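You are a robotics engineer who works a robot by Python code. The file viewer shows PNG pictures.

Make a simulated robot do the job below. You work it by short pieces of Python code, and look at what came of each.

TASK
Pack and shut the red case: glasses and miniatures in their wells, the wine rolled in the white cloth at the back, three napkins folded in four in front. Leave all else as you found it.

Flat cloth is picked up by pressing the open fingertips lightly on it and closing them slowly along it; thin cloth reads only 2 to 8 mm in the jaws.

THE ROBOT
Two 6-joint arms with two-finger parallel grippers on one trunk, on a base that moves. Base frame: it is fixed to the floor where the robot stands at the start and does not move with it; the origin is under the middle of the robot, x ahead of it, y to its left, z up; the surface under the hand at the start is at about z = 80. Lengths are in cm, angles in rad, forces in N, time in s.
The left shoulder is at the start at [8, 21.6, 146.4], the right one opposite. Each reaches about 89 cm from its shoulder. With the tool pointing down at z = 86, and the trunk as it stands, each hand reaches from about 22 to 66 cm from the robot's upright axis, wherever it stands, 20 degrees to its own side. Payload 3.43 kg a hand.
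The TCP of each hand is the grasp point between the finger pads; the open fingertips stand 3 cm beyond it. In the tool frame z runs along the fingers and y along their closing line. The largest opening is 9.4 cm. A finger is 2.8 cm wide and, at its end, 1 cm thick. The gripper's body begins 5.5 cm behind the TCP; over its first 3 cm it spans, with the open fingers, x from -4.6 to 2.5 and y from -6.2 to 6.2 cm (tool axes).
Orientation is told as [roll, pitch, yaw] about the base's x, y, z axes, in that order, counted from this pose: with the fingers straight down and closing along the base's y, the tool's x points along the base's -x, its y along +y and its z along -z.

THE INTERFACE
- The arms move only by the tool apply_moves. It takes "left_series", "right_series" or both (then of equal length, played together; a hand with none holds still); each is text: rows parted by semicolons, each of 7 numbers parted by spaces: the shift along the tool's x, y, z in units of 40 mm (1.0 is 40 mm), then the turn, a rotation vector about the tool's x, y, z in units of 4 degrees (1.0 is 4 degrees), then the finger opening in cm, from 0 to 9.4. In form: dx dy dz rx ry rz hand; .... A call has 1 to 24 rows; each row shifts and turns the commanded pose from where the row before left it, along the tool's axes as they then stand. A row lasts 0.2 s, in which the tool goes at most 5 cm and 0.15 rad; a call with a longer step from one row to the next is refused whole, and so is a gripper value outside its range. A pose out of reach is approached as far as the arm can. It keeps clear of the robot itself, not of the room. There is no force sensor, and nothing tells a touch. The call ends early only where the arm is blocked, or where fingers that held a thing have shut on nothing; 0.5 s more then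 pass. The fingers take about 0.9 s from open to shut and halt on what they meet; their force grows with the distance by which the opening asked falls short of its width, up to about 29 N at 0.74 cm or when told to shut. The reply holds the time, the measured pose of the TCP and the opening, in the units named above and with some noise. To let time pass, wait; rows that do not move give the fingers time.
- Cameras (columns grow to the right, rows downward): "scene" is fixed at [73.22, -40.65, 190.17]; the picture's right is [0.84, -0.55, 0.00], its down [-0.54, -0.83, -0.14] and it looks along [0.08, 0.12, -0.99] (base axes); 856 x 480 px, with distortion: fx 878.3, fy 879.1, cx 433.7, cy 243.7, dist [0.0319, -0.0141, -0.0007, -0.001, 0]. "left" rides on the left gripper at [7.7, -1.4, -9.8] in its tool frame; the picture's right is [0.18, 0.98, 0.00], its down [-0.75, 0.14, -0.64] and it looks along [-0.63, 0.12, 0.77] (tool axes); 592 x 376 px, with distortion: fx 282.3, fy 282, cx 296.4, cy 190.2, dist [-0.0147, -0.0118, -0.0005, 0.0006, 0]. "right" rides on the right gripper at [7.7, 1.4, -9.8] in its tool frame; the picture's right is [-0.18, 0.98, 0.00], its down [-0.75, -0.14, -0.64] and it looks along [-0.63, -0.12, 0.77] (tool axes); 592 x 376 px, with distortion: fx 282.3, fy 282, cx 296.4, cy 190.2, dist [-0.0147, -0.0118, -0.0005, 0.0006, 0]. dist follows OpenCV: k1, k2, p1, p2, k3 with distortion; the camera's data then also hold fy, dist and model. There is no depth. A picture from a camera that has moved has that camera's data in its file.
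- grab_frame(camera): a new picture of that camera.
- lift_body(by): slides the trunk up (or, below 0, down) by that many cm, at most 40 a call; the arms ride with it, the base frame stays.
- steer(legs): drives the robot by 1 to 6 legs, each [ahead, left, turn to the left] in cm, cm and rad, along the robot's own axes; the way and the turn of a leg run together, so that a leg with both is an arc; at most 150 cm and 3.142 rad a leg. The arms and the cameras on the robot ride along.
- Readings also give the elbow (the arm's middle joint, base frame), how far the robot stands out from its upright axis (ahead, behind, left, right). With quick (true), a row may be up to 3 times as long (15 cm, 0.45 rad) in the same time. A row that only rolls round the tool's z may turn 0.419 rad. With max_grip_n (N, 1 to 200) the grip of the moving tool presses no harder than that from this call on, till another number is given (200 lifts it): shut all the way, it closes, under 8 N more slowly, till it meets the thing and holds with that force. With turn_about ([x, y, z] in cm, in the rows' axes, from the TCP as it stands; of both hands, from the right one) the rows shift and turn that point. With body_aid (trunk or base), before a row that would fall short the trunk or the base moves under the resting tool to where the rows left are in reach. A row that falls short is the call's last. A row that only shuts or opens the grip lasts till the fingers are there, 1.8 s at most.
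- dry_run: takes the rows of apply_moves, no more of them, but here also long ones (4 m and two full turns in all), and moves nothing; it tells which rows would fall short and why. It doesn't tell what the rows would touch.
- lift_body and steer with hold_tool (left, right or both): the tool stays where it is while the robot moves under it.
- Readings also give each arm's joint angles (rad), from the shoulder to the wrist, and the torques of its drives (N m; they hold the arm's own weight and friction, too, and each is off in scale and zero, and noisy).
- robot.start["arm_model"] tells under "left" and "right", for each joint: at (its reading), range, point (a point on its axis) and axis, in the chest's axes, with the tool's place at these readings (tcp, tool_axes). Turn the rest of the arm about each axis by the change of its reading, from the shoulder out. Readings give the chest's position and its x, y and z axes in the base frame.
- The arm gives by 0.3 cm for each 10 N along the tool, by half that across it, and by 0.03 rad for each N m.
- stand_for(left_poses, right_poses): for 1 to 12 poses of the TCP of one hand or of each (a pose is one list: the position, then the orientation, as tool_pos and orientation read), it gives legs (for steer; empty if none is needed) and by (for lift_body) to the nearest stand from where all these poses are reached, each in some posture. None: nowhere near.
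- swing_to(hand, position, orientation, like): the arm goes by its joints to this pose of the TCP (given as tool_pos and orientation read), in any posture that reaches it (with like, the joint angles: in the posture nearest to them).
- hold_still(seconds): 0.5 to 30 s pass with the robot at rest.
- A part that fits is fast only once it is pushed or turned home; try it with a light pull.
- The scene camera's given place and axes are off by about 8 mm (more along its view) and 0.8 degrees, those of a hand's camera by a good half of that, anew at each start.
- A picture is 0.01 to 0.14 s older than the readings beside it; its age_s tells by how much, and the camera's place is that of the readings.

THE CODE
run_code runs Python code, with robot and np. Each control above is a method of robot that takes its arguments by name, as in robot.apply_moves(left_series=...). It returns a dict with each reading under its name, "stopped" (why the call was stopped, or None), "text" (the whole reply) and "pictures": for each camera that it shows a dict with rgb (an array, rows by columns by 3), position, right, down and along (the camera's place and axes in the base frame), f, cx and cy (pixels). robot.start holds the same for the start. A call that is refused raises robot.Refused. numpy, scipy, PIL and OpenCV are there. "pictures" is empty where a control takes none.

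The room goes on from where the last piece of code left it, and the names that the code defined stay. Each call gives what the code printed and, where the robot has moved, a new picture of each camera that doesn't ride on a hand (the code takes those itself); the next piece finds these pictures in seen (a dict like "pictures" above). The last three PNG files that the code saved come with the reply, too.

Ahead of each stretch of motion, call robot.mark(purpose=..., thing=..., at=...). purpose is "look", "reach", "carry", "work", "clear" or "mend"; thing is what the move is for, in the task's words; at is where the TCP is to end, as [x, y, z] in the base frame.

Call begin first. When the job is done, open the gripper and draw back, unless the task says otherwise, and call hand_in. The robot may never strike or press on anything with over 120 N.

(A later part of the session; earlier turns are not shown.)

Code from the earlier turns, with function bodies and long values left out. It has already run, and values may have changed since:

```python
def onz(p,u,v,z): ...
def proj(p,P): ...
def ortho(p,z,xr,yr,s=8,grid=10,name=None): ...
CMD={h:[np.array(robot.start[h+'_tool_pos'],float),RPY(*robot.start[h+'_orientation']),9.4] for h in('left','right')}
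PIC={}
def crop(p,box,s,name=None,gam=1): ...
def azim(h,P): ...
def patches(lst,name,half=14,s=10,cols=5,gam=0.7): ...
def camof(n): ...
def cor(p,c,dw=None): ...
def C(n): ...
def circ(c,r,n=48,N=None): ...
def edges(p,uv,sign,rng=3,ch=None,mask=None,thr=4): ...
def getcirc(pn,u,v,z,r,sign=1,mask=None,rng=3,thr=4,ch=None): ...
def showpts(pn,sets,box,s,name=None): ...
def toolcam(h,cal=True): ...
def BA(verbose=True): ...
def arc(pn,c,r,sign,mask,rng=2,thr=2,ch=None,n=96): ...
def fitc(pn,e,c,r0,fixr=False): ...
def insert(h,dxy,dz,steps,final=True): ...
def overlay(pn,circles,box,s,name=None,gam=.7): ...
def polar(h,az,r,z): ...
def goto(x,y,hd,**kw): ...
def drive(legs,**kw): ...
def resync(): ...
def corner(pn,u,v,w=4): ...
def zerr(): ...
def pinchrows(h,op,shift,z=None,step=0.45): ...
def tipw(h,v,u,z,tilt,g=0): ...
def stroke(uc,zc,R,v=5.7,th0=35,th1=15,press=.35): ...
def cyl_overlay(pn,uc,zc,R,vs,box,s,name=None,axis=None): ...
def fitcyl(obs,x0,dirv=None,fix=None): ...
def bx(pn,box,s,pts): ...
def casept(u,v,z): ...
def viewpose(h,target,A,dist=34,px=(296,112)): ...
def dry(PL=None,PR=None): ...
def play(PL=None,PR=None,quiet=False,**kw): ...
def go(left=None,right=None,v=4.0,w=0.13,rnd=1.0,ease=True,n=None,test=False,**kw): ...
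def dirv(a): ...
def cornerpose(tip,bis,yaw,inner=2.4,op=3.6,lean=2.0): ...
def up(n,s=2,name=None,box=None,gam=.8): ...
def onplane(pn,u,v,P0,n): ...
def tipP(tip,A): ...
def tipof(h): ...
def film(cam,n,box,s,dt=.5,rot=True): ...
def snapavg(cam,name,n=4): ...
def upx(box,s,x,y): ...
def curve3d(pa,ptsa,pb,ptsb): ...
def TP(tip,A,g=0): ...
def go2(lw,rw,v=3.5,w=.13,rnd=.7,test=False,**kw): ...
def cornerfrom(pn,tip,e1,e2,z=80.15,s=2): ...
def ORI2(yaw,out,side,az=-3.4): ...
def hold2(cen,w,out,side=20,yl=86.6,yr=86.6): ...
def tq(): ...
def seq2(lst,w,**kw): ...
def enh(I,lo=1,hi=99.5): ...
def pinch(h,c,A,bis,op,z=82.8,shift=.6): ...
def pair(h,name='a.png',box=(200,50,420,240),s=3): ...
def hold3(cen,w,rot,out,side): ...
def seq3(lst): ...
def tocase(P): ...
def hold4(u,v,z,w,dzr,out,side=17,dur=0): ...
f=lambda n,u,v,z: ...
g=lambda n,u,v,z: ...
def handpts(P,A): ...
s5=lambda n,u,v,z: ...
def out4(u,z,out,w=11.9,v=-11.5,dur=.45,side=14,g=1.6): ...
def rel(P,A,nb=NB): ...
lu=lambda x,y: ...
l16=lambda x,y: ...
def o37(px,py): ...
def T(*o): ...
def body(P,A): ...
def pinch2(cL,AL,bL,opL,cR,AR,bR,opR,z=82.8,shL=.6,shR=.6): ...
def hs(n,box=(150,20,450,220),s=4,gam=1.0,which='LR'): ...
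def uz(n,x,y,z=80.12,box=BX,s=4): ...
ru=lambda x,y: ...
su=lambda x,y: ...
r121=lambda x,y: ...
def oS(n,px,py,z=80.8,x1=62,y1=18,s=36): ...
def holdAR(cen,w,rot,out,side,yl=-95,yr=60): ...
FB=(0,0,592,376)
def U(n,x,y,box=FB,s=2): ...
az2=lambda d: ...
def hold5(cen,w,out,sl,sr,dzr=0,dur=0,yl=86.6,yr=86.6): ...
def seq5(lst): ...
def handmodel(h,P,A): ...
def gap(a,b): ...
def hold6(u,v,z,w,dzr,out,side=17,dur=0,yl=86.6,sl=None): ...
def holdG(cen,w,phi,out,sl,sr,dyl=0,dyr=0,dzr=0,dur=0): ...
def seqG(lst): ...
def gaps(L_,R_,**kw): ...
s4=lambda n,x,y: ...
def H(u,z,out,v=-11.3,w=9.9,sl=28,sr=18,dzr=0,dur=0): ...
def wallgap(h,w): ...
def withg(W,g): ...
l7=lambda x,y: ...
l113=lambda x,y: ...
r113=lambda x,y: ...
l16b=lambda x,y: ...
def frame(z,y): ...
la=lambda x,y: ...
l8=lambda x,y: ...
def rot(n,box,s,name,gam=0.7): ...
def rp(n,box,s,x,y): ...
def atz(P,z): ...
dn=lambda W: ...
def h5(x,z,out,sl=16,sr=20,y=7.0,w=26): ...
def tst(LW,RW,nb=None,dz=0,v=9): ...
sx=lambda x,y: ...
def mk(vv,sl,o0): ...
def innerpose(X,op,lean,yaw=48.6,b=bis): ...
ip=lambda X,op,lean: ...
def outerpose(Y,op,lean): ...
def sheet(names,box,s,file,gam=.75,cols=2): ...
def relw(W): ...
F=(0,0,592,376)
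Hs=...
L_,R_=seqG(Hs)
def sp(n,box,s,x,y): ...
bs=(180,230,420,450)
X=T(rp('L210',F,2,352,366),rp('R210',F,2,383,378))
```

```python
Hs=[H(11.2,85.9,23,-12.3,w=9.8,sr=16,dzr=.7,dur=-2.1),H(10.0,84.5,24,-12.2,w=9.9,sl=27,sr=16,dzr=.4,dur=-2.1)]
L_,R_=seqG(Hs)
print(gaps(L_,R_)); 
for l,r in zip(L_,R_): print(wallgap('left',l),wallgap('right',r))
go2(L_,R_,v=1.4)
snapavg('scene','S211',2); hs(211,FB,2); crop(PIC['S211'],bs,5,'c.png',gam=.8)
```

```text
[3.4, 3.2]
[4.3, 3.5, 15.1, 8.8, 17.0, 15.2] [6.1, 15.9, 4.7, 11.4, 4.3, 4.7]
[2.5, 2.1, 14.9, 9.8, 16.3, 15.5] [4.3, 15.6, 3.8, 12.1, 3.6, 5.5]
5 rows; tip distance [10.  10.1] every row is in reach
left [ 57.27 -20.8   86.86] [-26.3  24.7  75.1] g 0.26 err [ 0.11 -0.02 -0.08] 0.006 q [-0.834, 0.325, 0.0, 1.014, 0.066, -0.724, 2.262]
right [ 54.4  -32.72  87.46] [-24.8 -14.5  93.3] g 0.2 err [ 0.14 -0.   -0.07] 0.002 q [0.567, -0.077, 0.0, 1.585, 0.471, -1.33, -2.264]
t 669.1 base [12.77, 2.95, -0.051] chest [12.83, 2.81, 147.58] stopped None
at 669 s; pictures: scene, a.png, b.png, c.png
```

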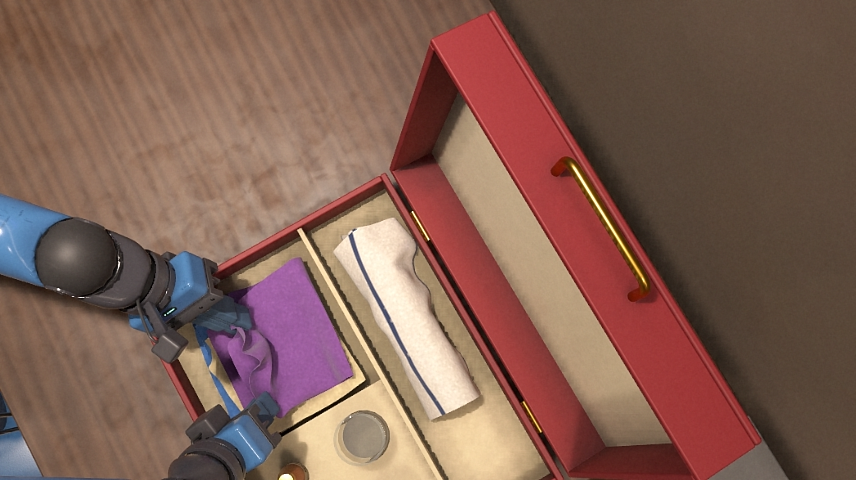

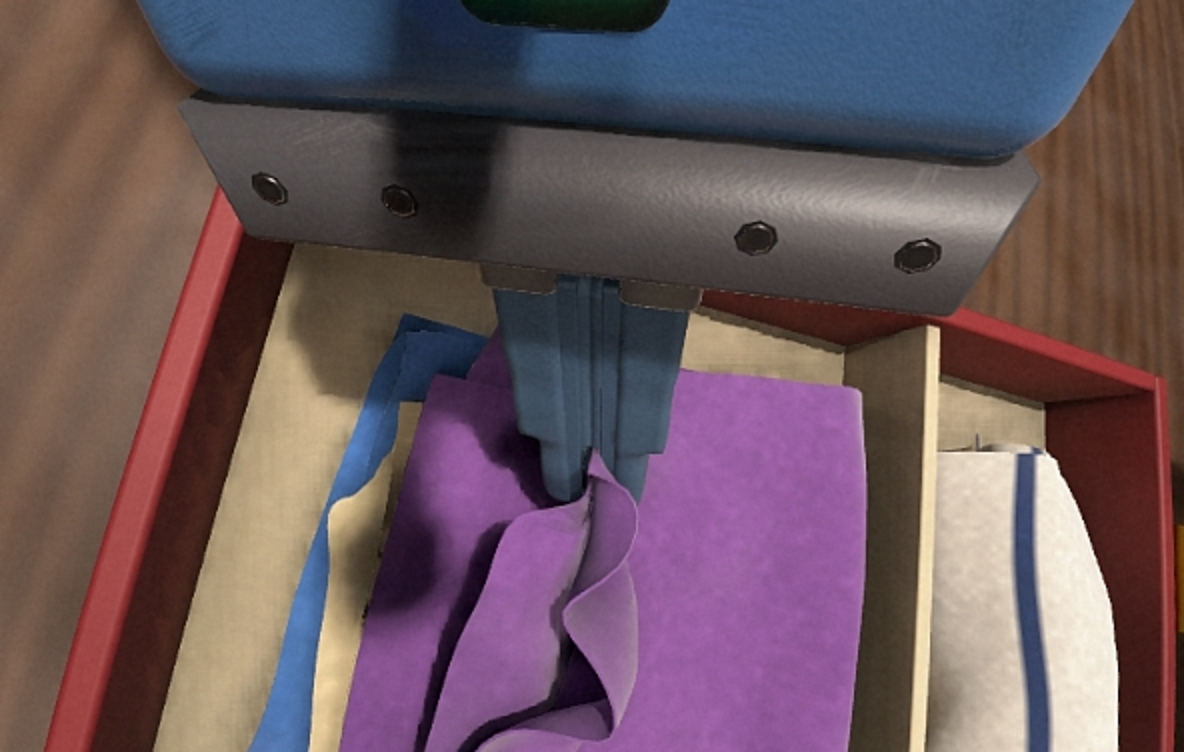

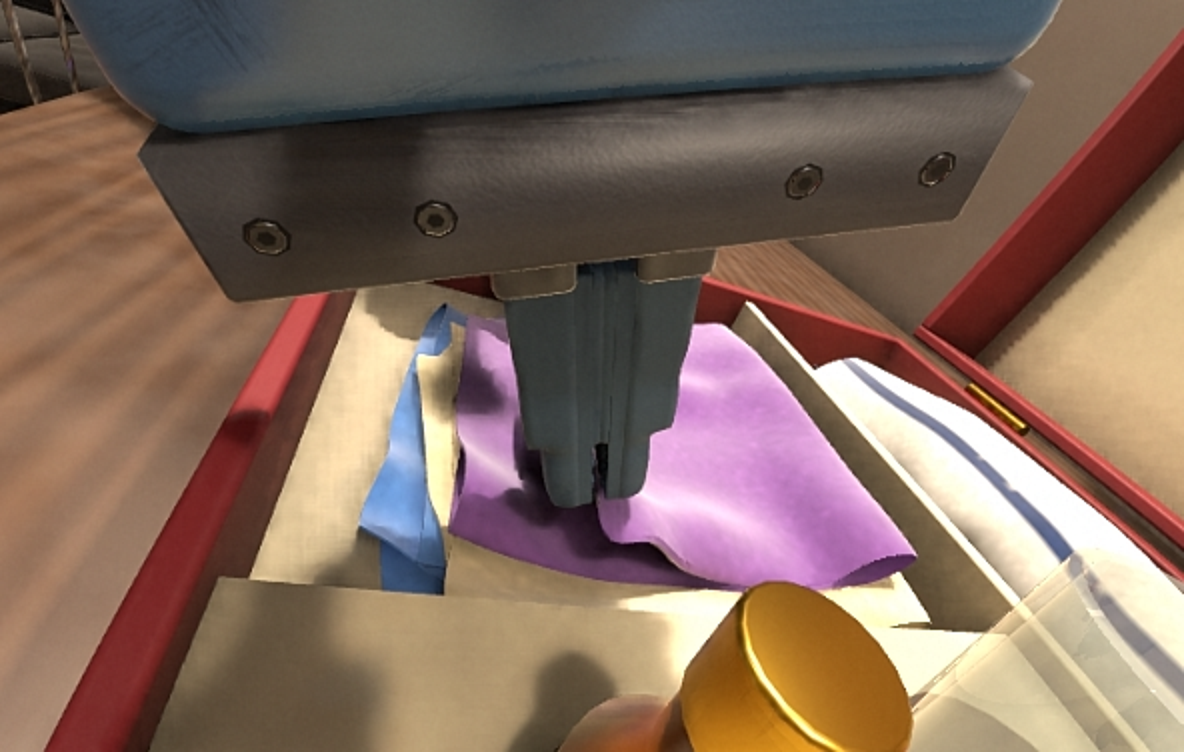

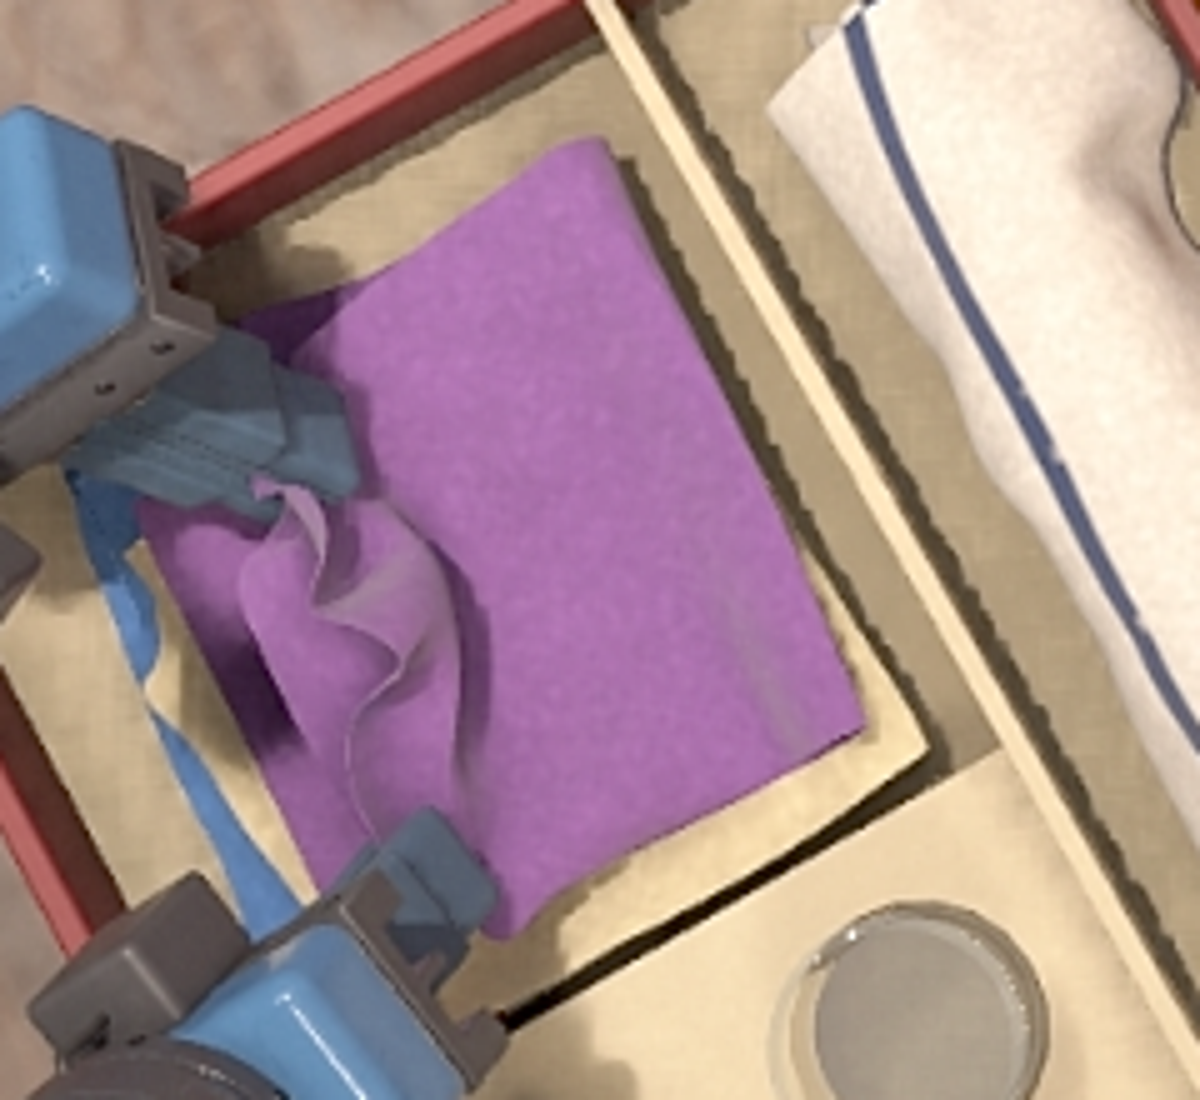

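```python
H0=H(10.0,84.5,24,-12.2,w=9.9,sl=27,sr=16,dzr=.4,dur=-2.1)
Hs=[H(8.2,84.3,20,-12.1,w=10.6,sl=26,sr=15,dzr=.4,dur=-1.6),H(5.6,84.1,15,-12.0,w=11.6,sl=23,sr=14,dzr=.6,dur=-1.0),H(4.4,86.5,14,-12.0,w=12.2,sl=22,sr=13,dzr=.5,dur=-.6),H(4.4,95,16,-10.5,w=17,sl=18,sr=12)]
L_,R_=seqG(Hs); L_,R_=withg(L_,1.4),withg(R_,1.4)
print(gaps(L_,R_)); 
for l,r in zip(L_,R_): print(wallgap('left',l),wallgap('right',r))
go2(L_,R_,v=1.6,test=True)
```

```text
[3.2, 3.2, 3.8, 5.0, 6.2, 6.8]
[2.7, 2.7, 15.3, 11.1, 16.7, 16.1] [3.3, 15.8, 3.5, 13.3, 3.8, 5.8]
[2.4, 3.3, 15.8, 12.8, 16.8, 17.3] [1.7, 16.2, 3.4, 15.1, 3.9, 6.3]
[2.6, 3.9, 16.6, 15.1, 18.3, 18.0] [3.2, 16.8, 4.9, 16.3, 4.8, 8.3]
[11.0, 10.9, 23.5, 19.2, 23.3, 23.1] [11.1, 20.7, 12.3, 19.3, 8.1, 10.9]
12 rows; tip distance [10.4 17. ] every row is in reach
at 669 s; pictures: scene
```

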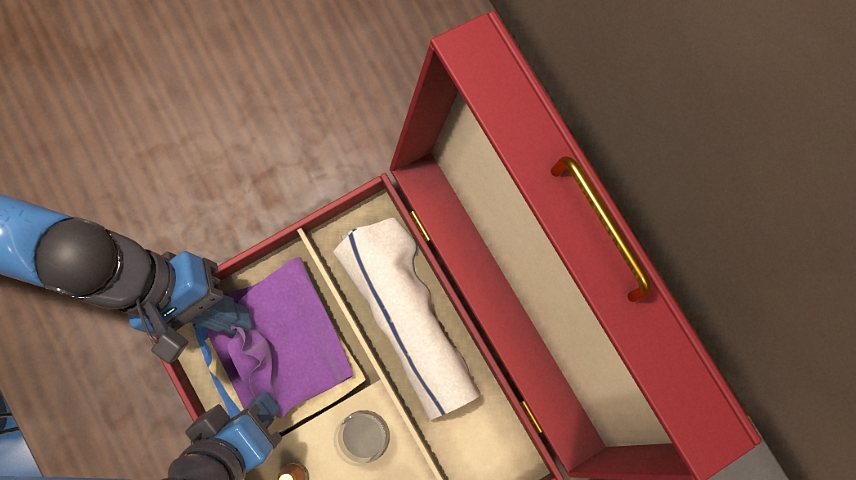

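```python
robot.mark(purpose='clear',thing='purple napkin',at=list(casept(4.4,-2,97).round(1)))
pl=(CMD['left'][0],CMD['left'][1],1.6); pr=(CMD['right'][0],CMD['right'][1],1.4)
play([pl],[pr])
snapavg('scene','S212',2); hs(212,(150,40,450,260),4); crop(PIC['S212'],bs,5,'c.png',gam=.8)
```

```text
left [ 57.28 -20.8   86.83] [-26.3  24.7  75.1] g 1.56 err [ 0.12 -0.02 -0.11] 0.006 q [-0.834, 0.326, 0.0, 1.012, 0.068, -0.723, 2.262]
right [ 54.34 -32.69  87.42] [-24.8 -14.5  93.4] g 1.4 err [ 0.08  0.03 -0.11] 0.003 q [0.567, -0.079, 0.0, 1.585, 0.471, -1.328, -2.265]
t 670.6 base [12.77, 2.95, -0.051] chest [12.83, 2.81, 147.58] stopped None
at 671 s; pictures: scene, a.png, b.png, c.png
```

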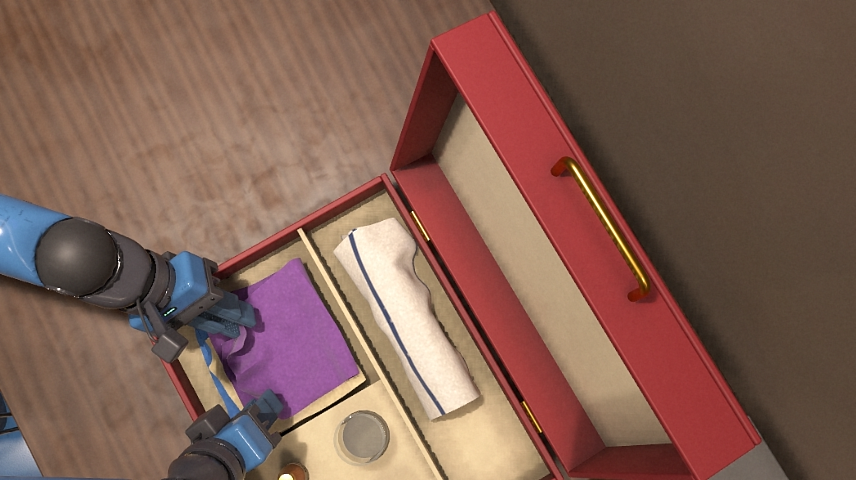

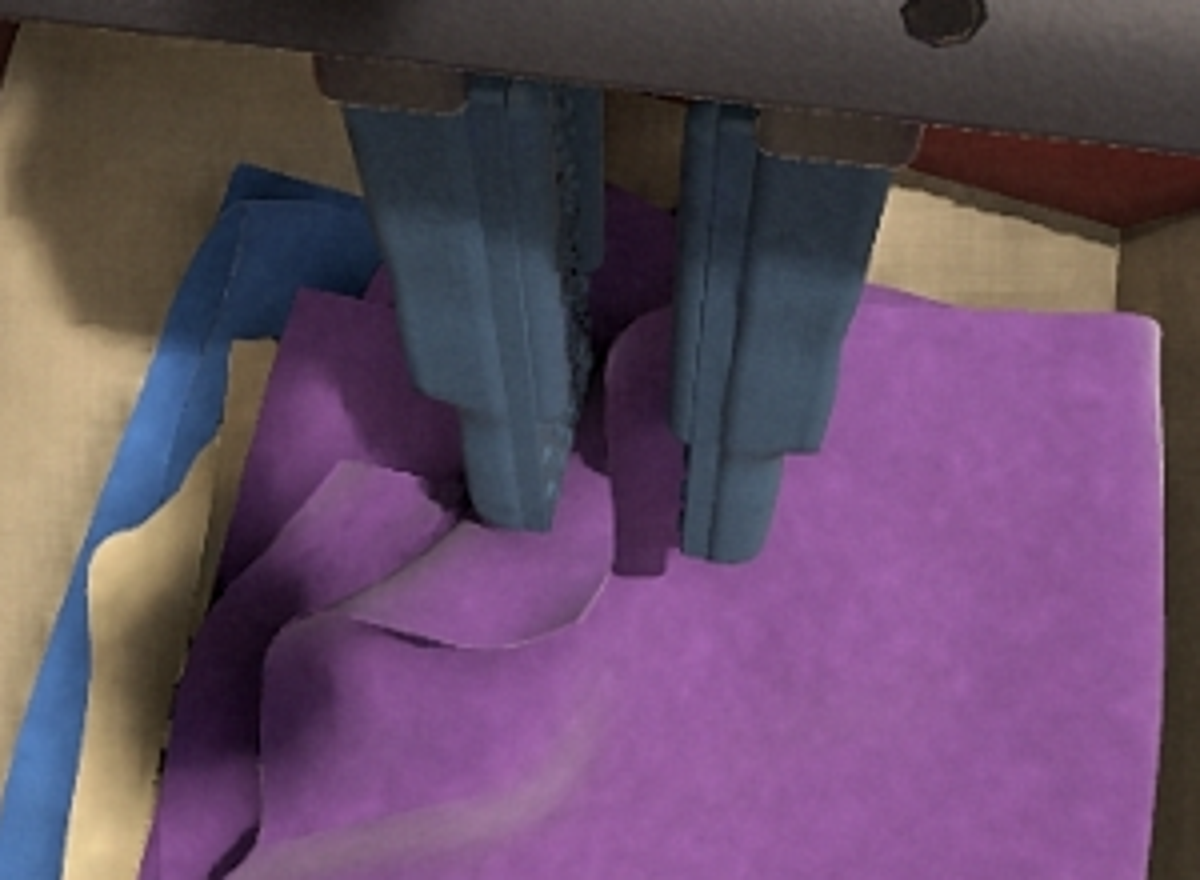

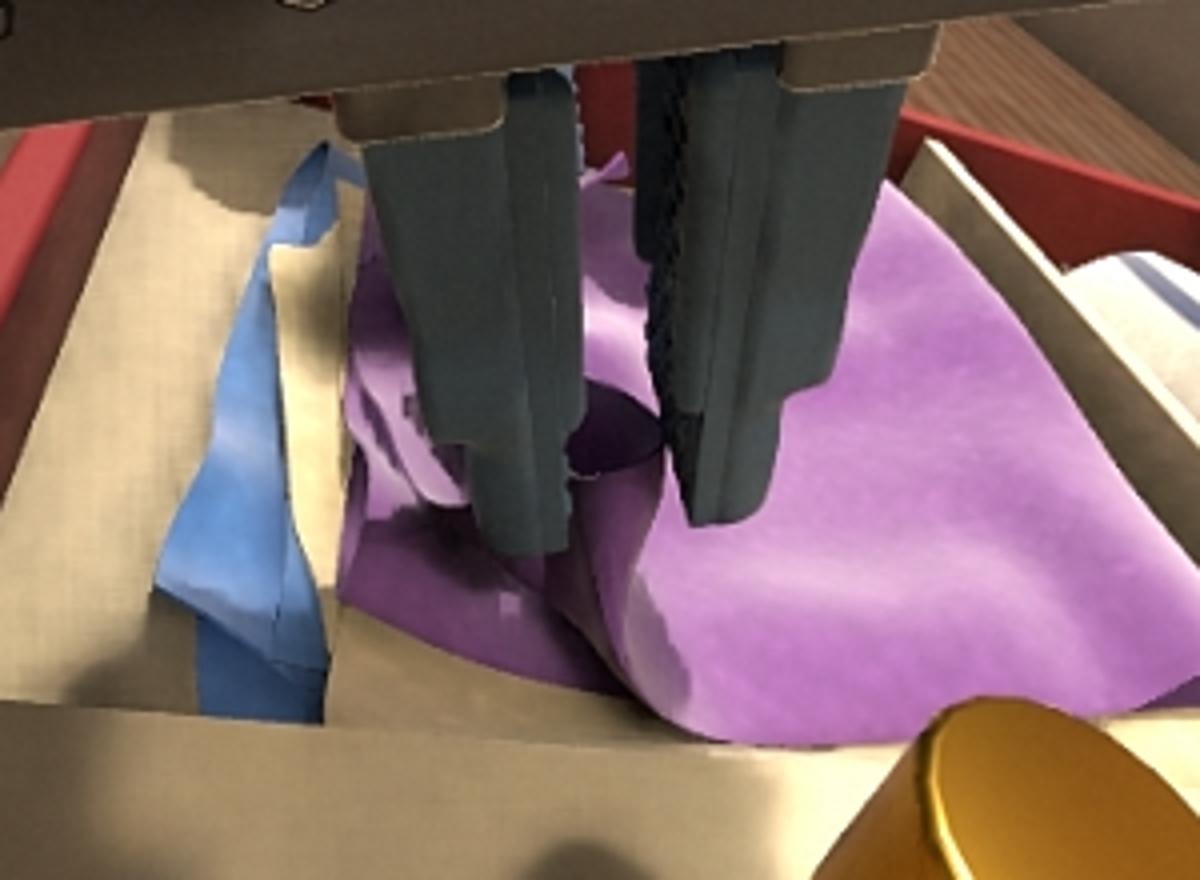

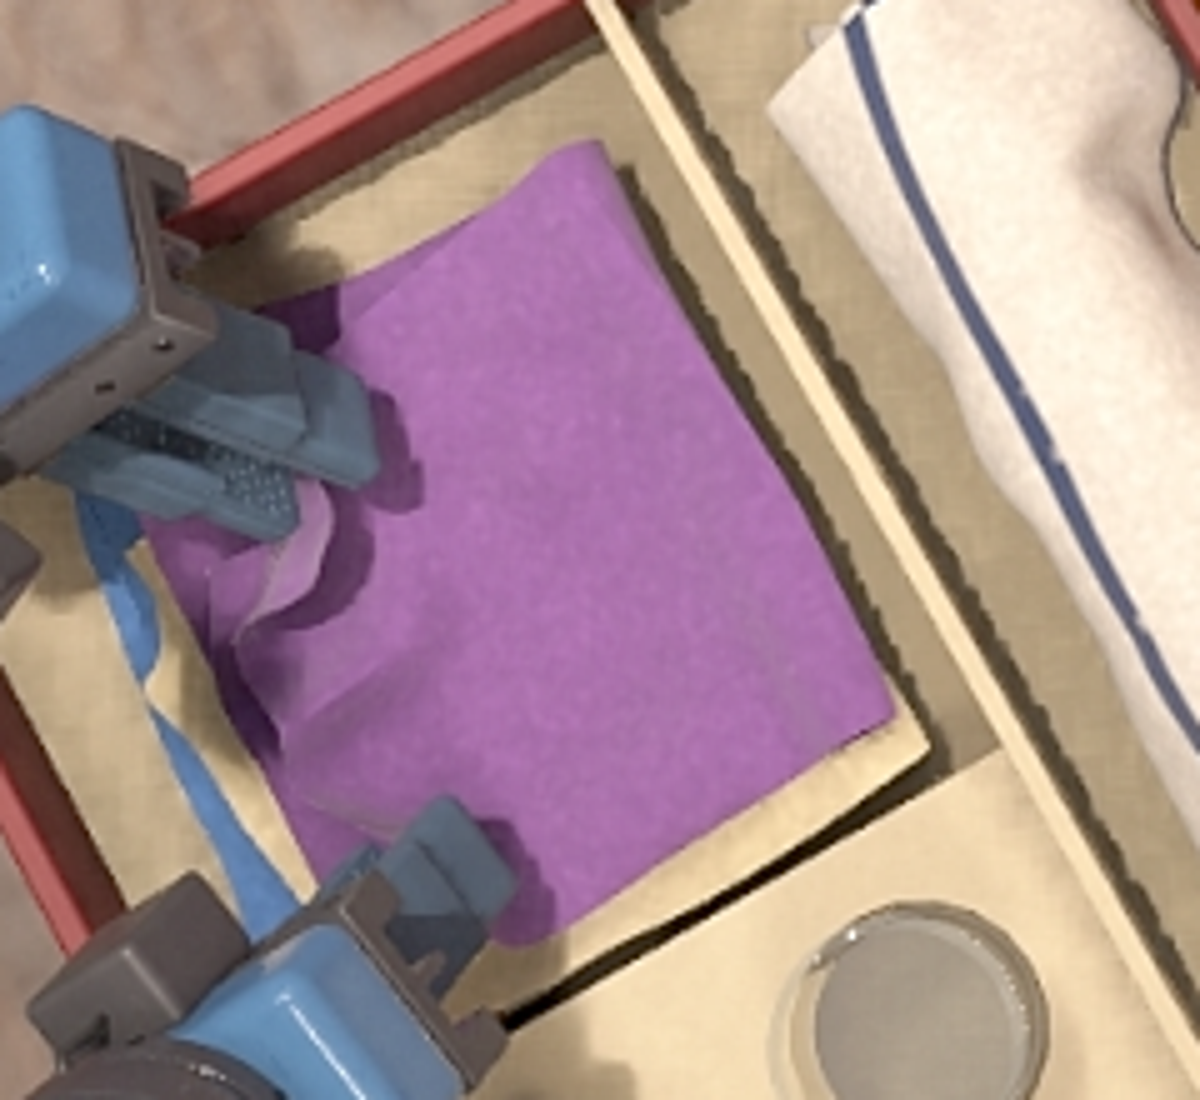

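```python
L_=withg(L_,1.6)
go2(L_,R_,v=1.6)
snapavg('scene','S213',3); hs(213,FB,2); crop(PIC['S213'],bs,5,'c.png',gam=.8)
```

```text
12 rows; tip distance [10.4 17. ] every row is in reach
left [ 52.38 -15.64  97.65] [-16.5  17.2  81.5] g 1.56 err [ 0.22  0.02 -0.09] 0.005 q [-0.86, 0.176, 0.0, 1.634, 0.009, -1.396, 2.379]
right [ 51.17 -34.13  97.76] [-15.9 -11.5  90. ] g 1.4 err [ 0.13  0.05 -0.06] 0.007 q [0.581, -0.086, 0.0, 1.96, 0.328, -1.749, -2.096]
t 673.5 base [12.77, 2.95, -0.051] chest [12.85, 2.79, 147.57] stopped None
at 673 s; pictures: scene, a.png, b.png, c.png
```

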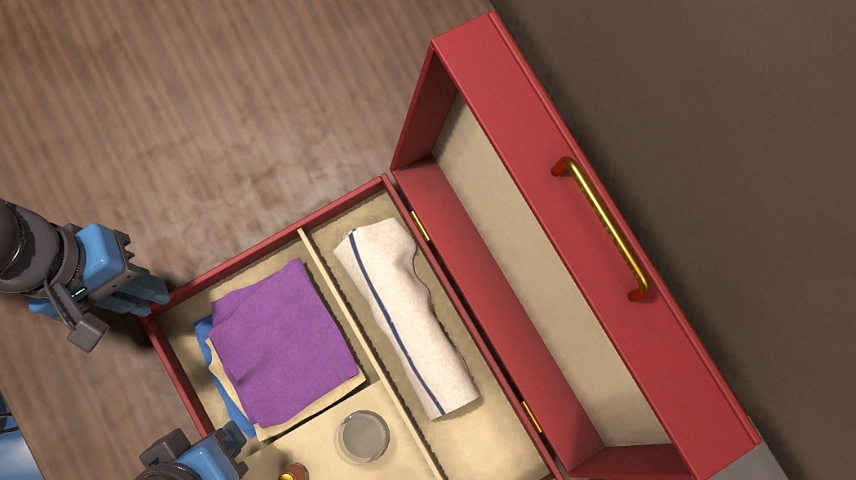

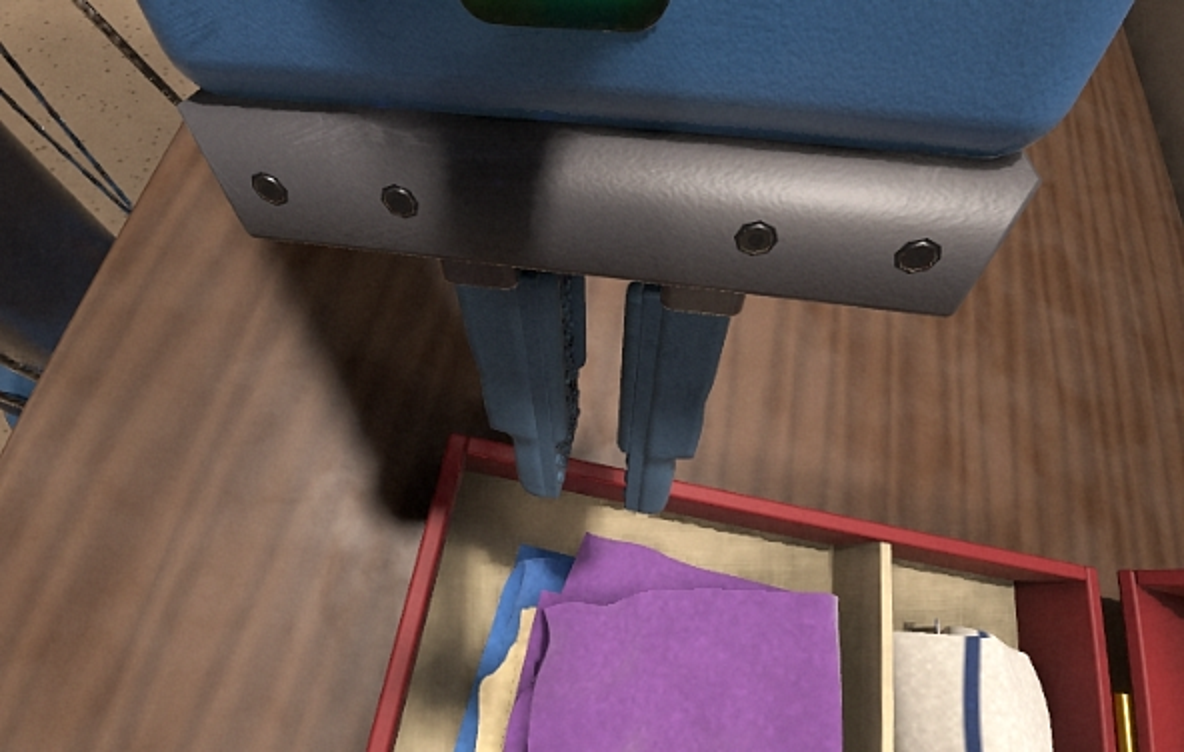

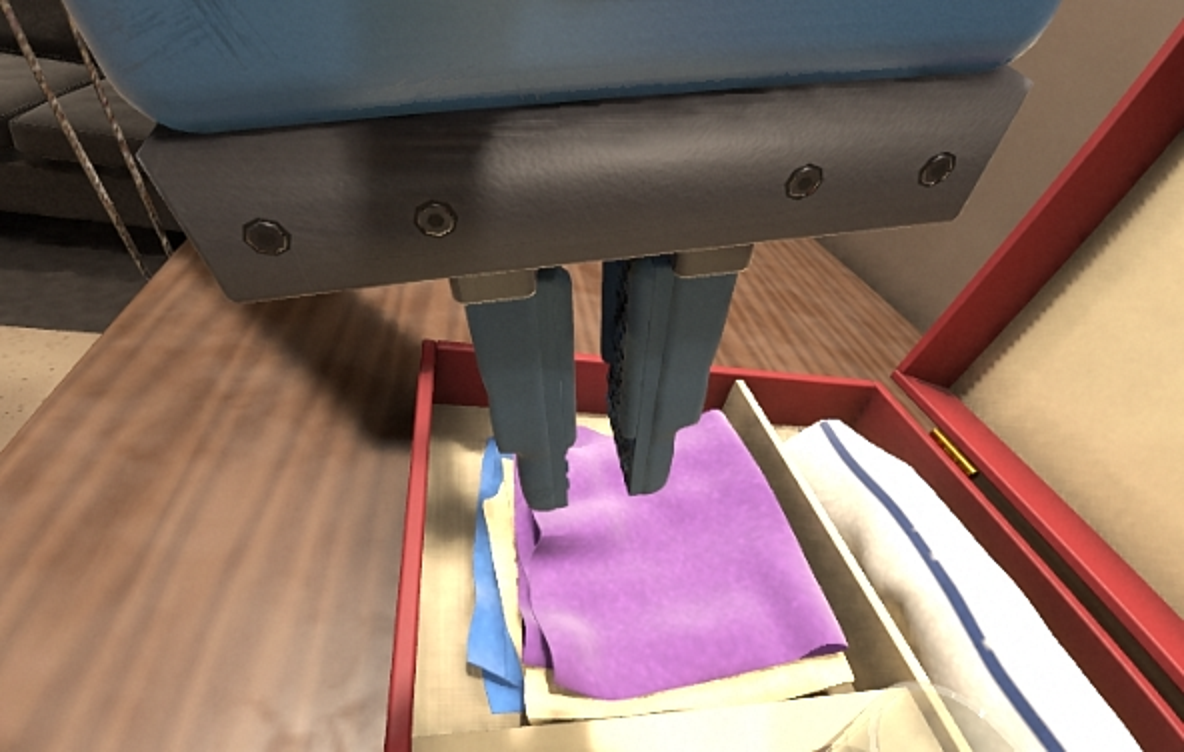

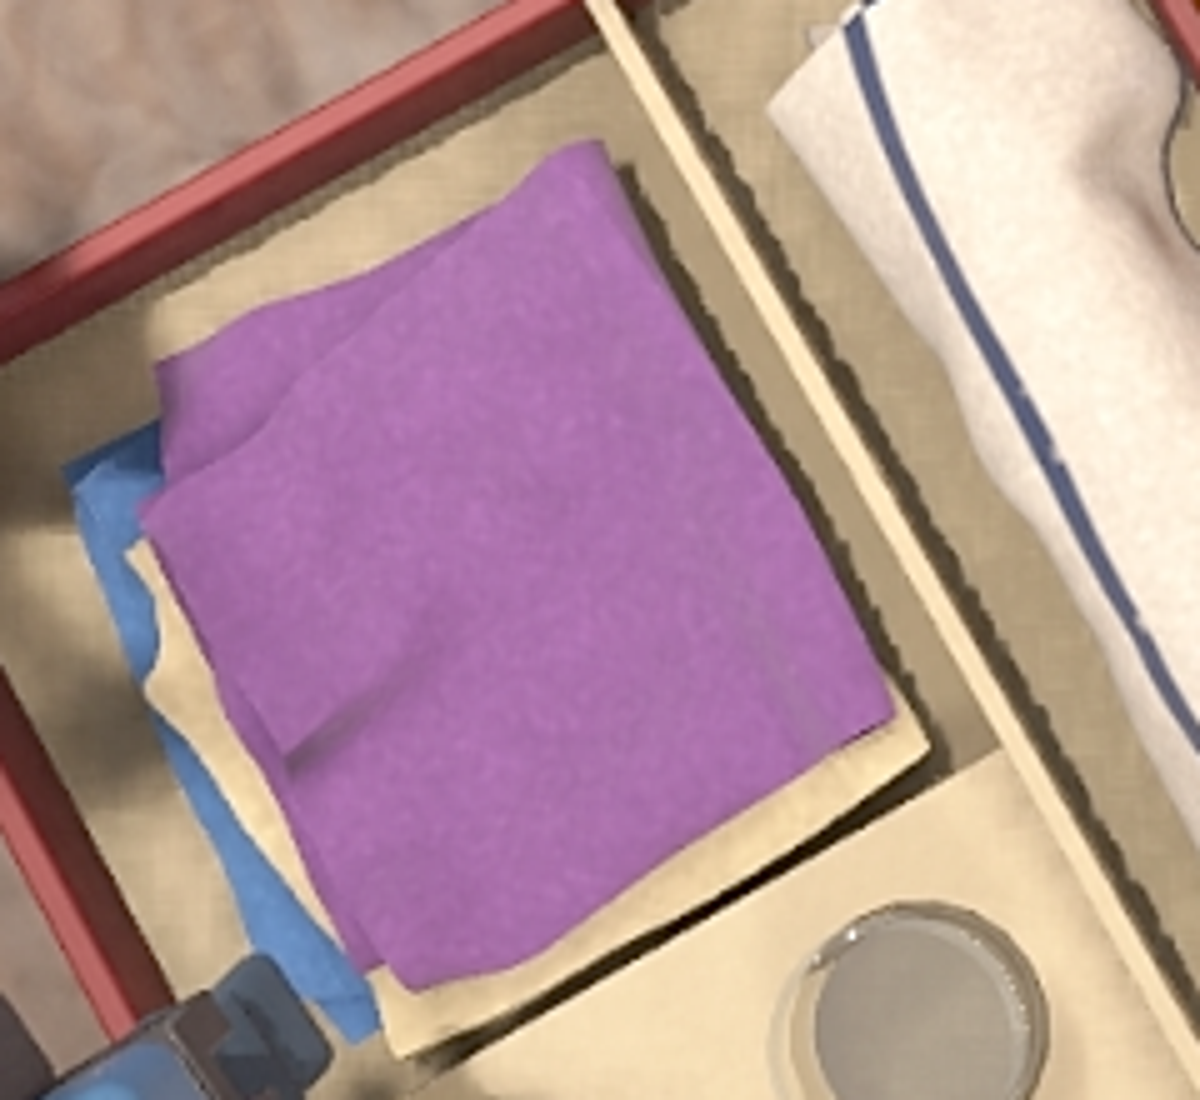

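```python
snapavg('left','L214',6); snapavg('right','R214',6); snapavg('scene','S214',6)
rot('L214',(220,255,350,376),8,'a.png',gam=.8); rot('R214',(225,195,440,365),5,'b.png',gam=1.5)
ortho(C('S214'),83,(48,84),(-52,-12),28,True,'c.png')
```

```text
at 673 s; pictures: a.png, b.png, c.png
```

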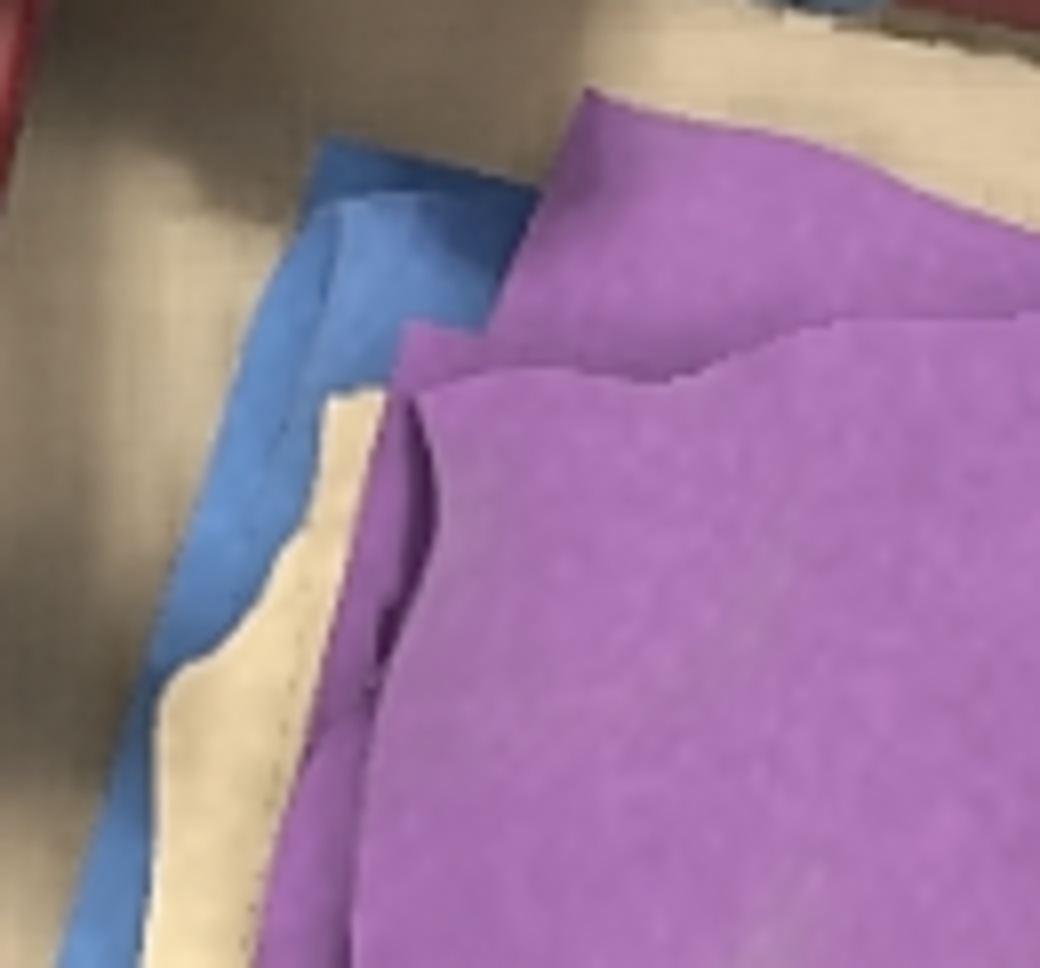

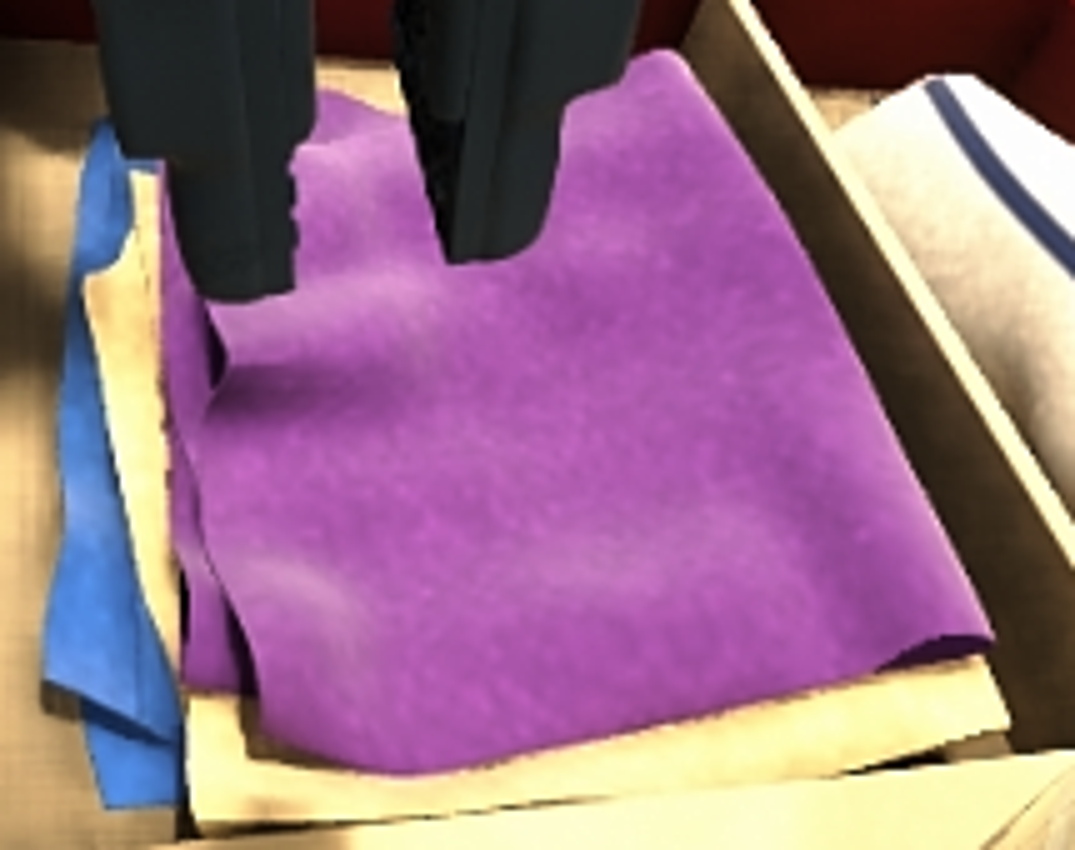

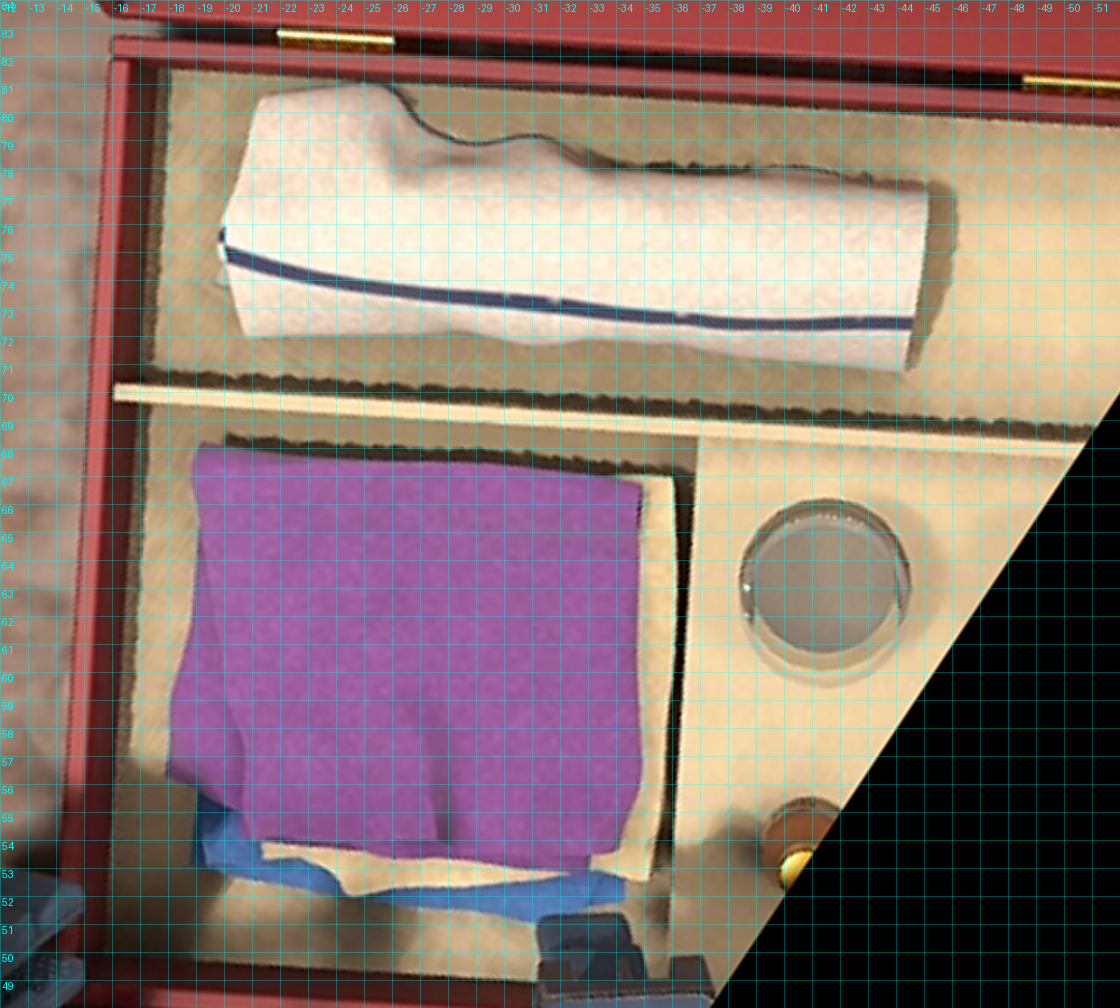

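```python
crop(PIC['S214'],(380,150,500,270),8,'a.png',gam=.7)
rot('R214',(430,160,550,280),8,'b.png',gam=.7)
rot('L210',(490,160,592,320),7,'c.png',gam=.7)
```

```text
at 673 s; pictures: a.png, b.png, c.png
```

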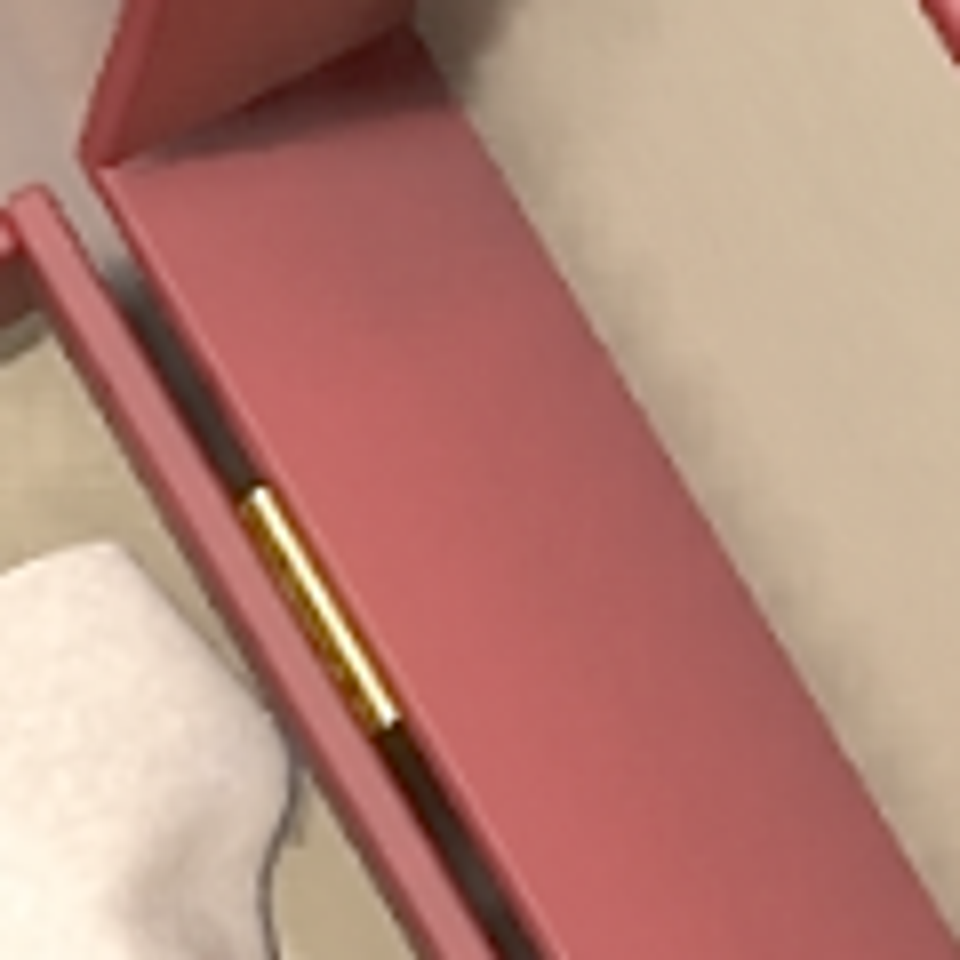

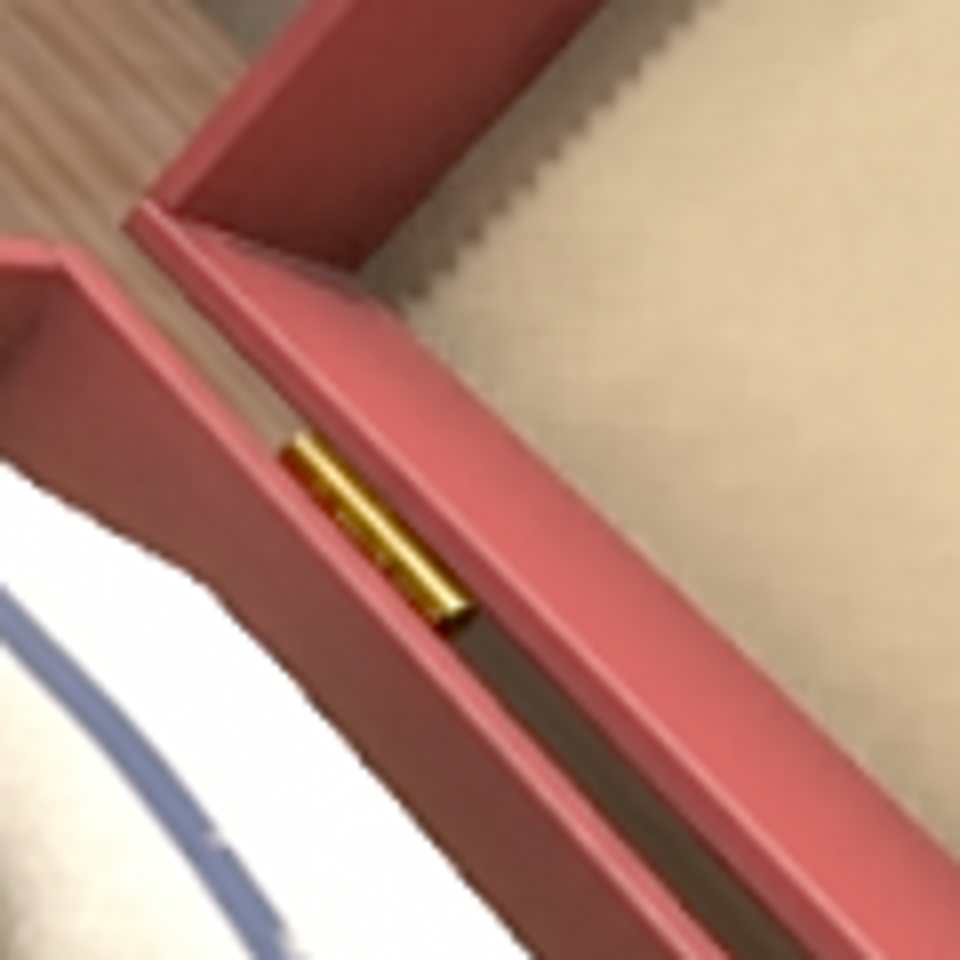

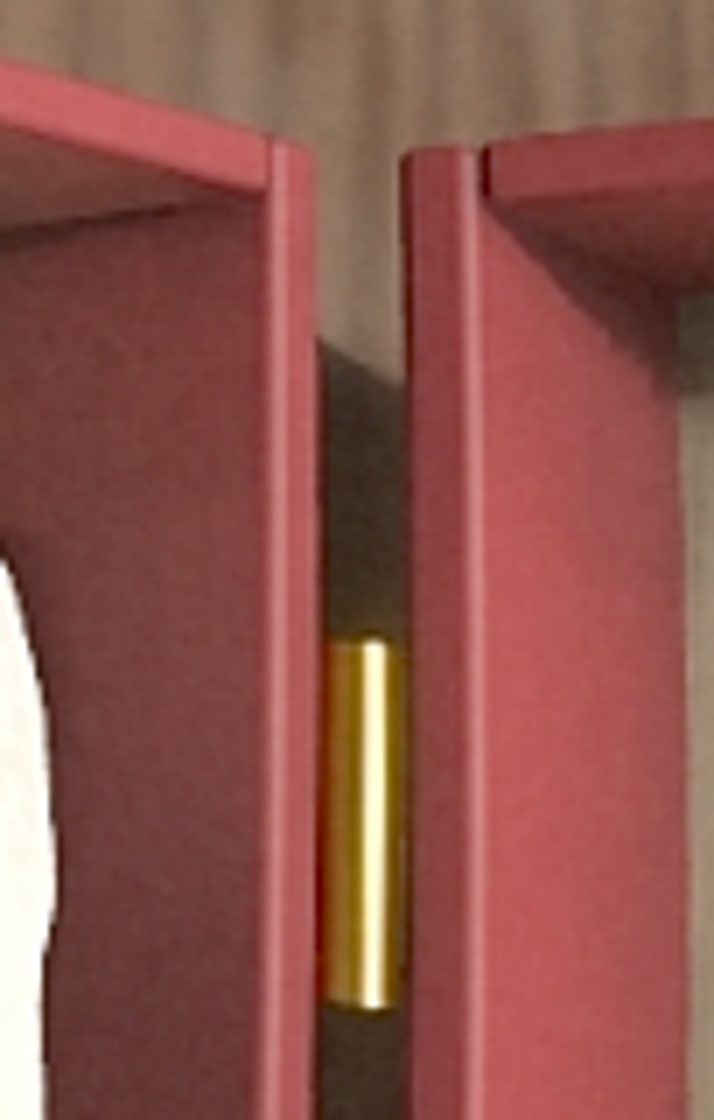

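```python
b1=(380,150,500,270); b2=(430,160,550,280); b3=(490,160,592,320)
h1=T(sp('S214',b1,8,254,492),rp('R214',b2,8,297,447),rp('L210',b3,7,362,640)); print(tocase(h1).round(2))
h2=T(sp('S214',b1,8,386,726),rp('R214',b2,8,457,620),rp('L210',b3,7,360,1003)); print(tocase(h2).round(2))
for px in((523,403),(539.5,431.5)): print(tocase(onz(C('S214'),*px,(h1[2]+h2[2])/2)).round(2))
c=T((C('S214'),431.5,41),rp('R207',F,2,1136,341),rp('R208',F,2,1061,293)); print('lid rim top-left',tocase(c).round(2))
hp=np.array([93,-38,122.])
good=[]
for n,p in PIC.items():
    if n[0] in 'LR' and 'position' in p:
        try:
            q=C(n); uv=np.ravel(proj(q,hp)); d=(hp-np.array(q['position']))@np.array(q['along'])
            if d>5 and 10<uv[0]<582 and 10<uv[1]<366: good.append((n,uv.round(0).tolist(),round(d)))
        except Exception as e: pass
print(good)
crop(PIC['S214'],(520,130,700,330),5,'a.png',gam=.7)
```

```text
[ 82.51 -22.27  85.21] [0.07, 0.13, 0.12]
[34.3 -5.9 85.2]
[ 82.19 -26.34  85.26] [0.08, 0.13, 0.1]
[34.2 -9.9 85.3]
[ 34.3 -32.2  85.2]
[ 34.3 -36.   85.2]
[ 88.89 -16.82 118.92] [0.22, 0.11, 0.17]
lid rim top-left [ 40.3  -0.  118.9]
[('L11', [35.0, 342.0], 38), ('L42', [160.0, 204.0], 55), ('R42', [118.0, 280.0], 47), ('R43', [55.0, 275.0], 49), ('R44', [55.0, 275.0], 49), ('R45', [55.0, 275.0], 49), ('R47', [55.0, 275.0], 49), ('R48', [55.0, 275.0], 49), ('R50', [83.0, 258.0], 61), ('R51', [56.0, 305.0], 55), ('R52', [56.0, 305.0], 55), ('L53', [348.0, 333.0], 72), ('L69', [546.0, 169.0], 42), ('L70', [542.0, 174.0], 42), ('L100', [542.0, 174.0], 42), ('L113', [356.0, 337.0], 98), ('L114', [427.0, 318.0], 61), ('L128', [425.0, 319.0], 68)]
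at 673 s; pictures: a.png
```

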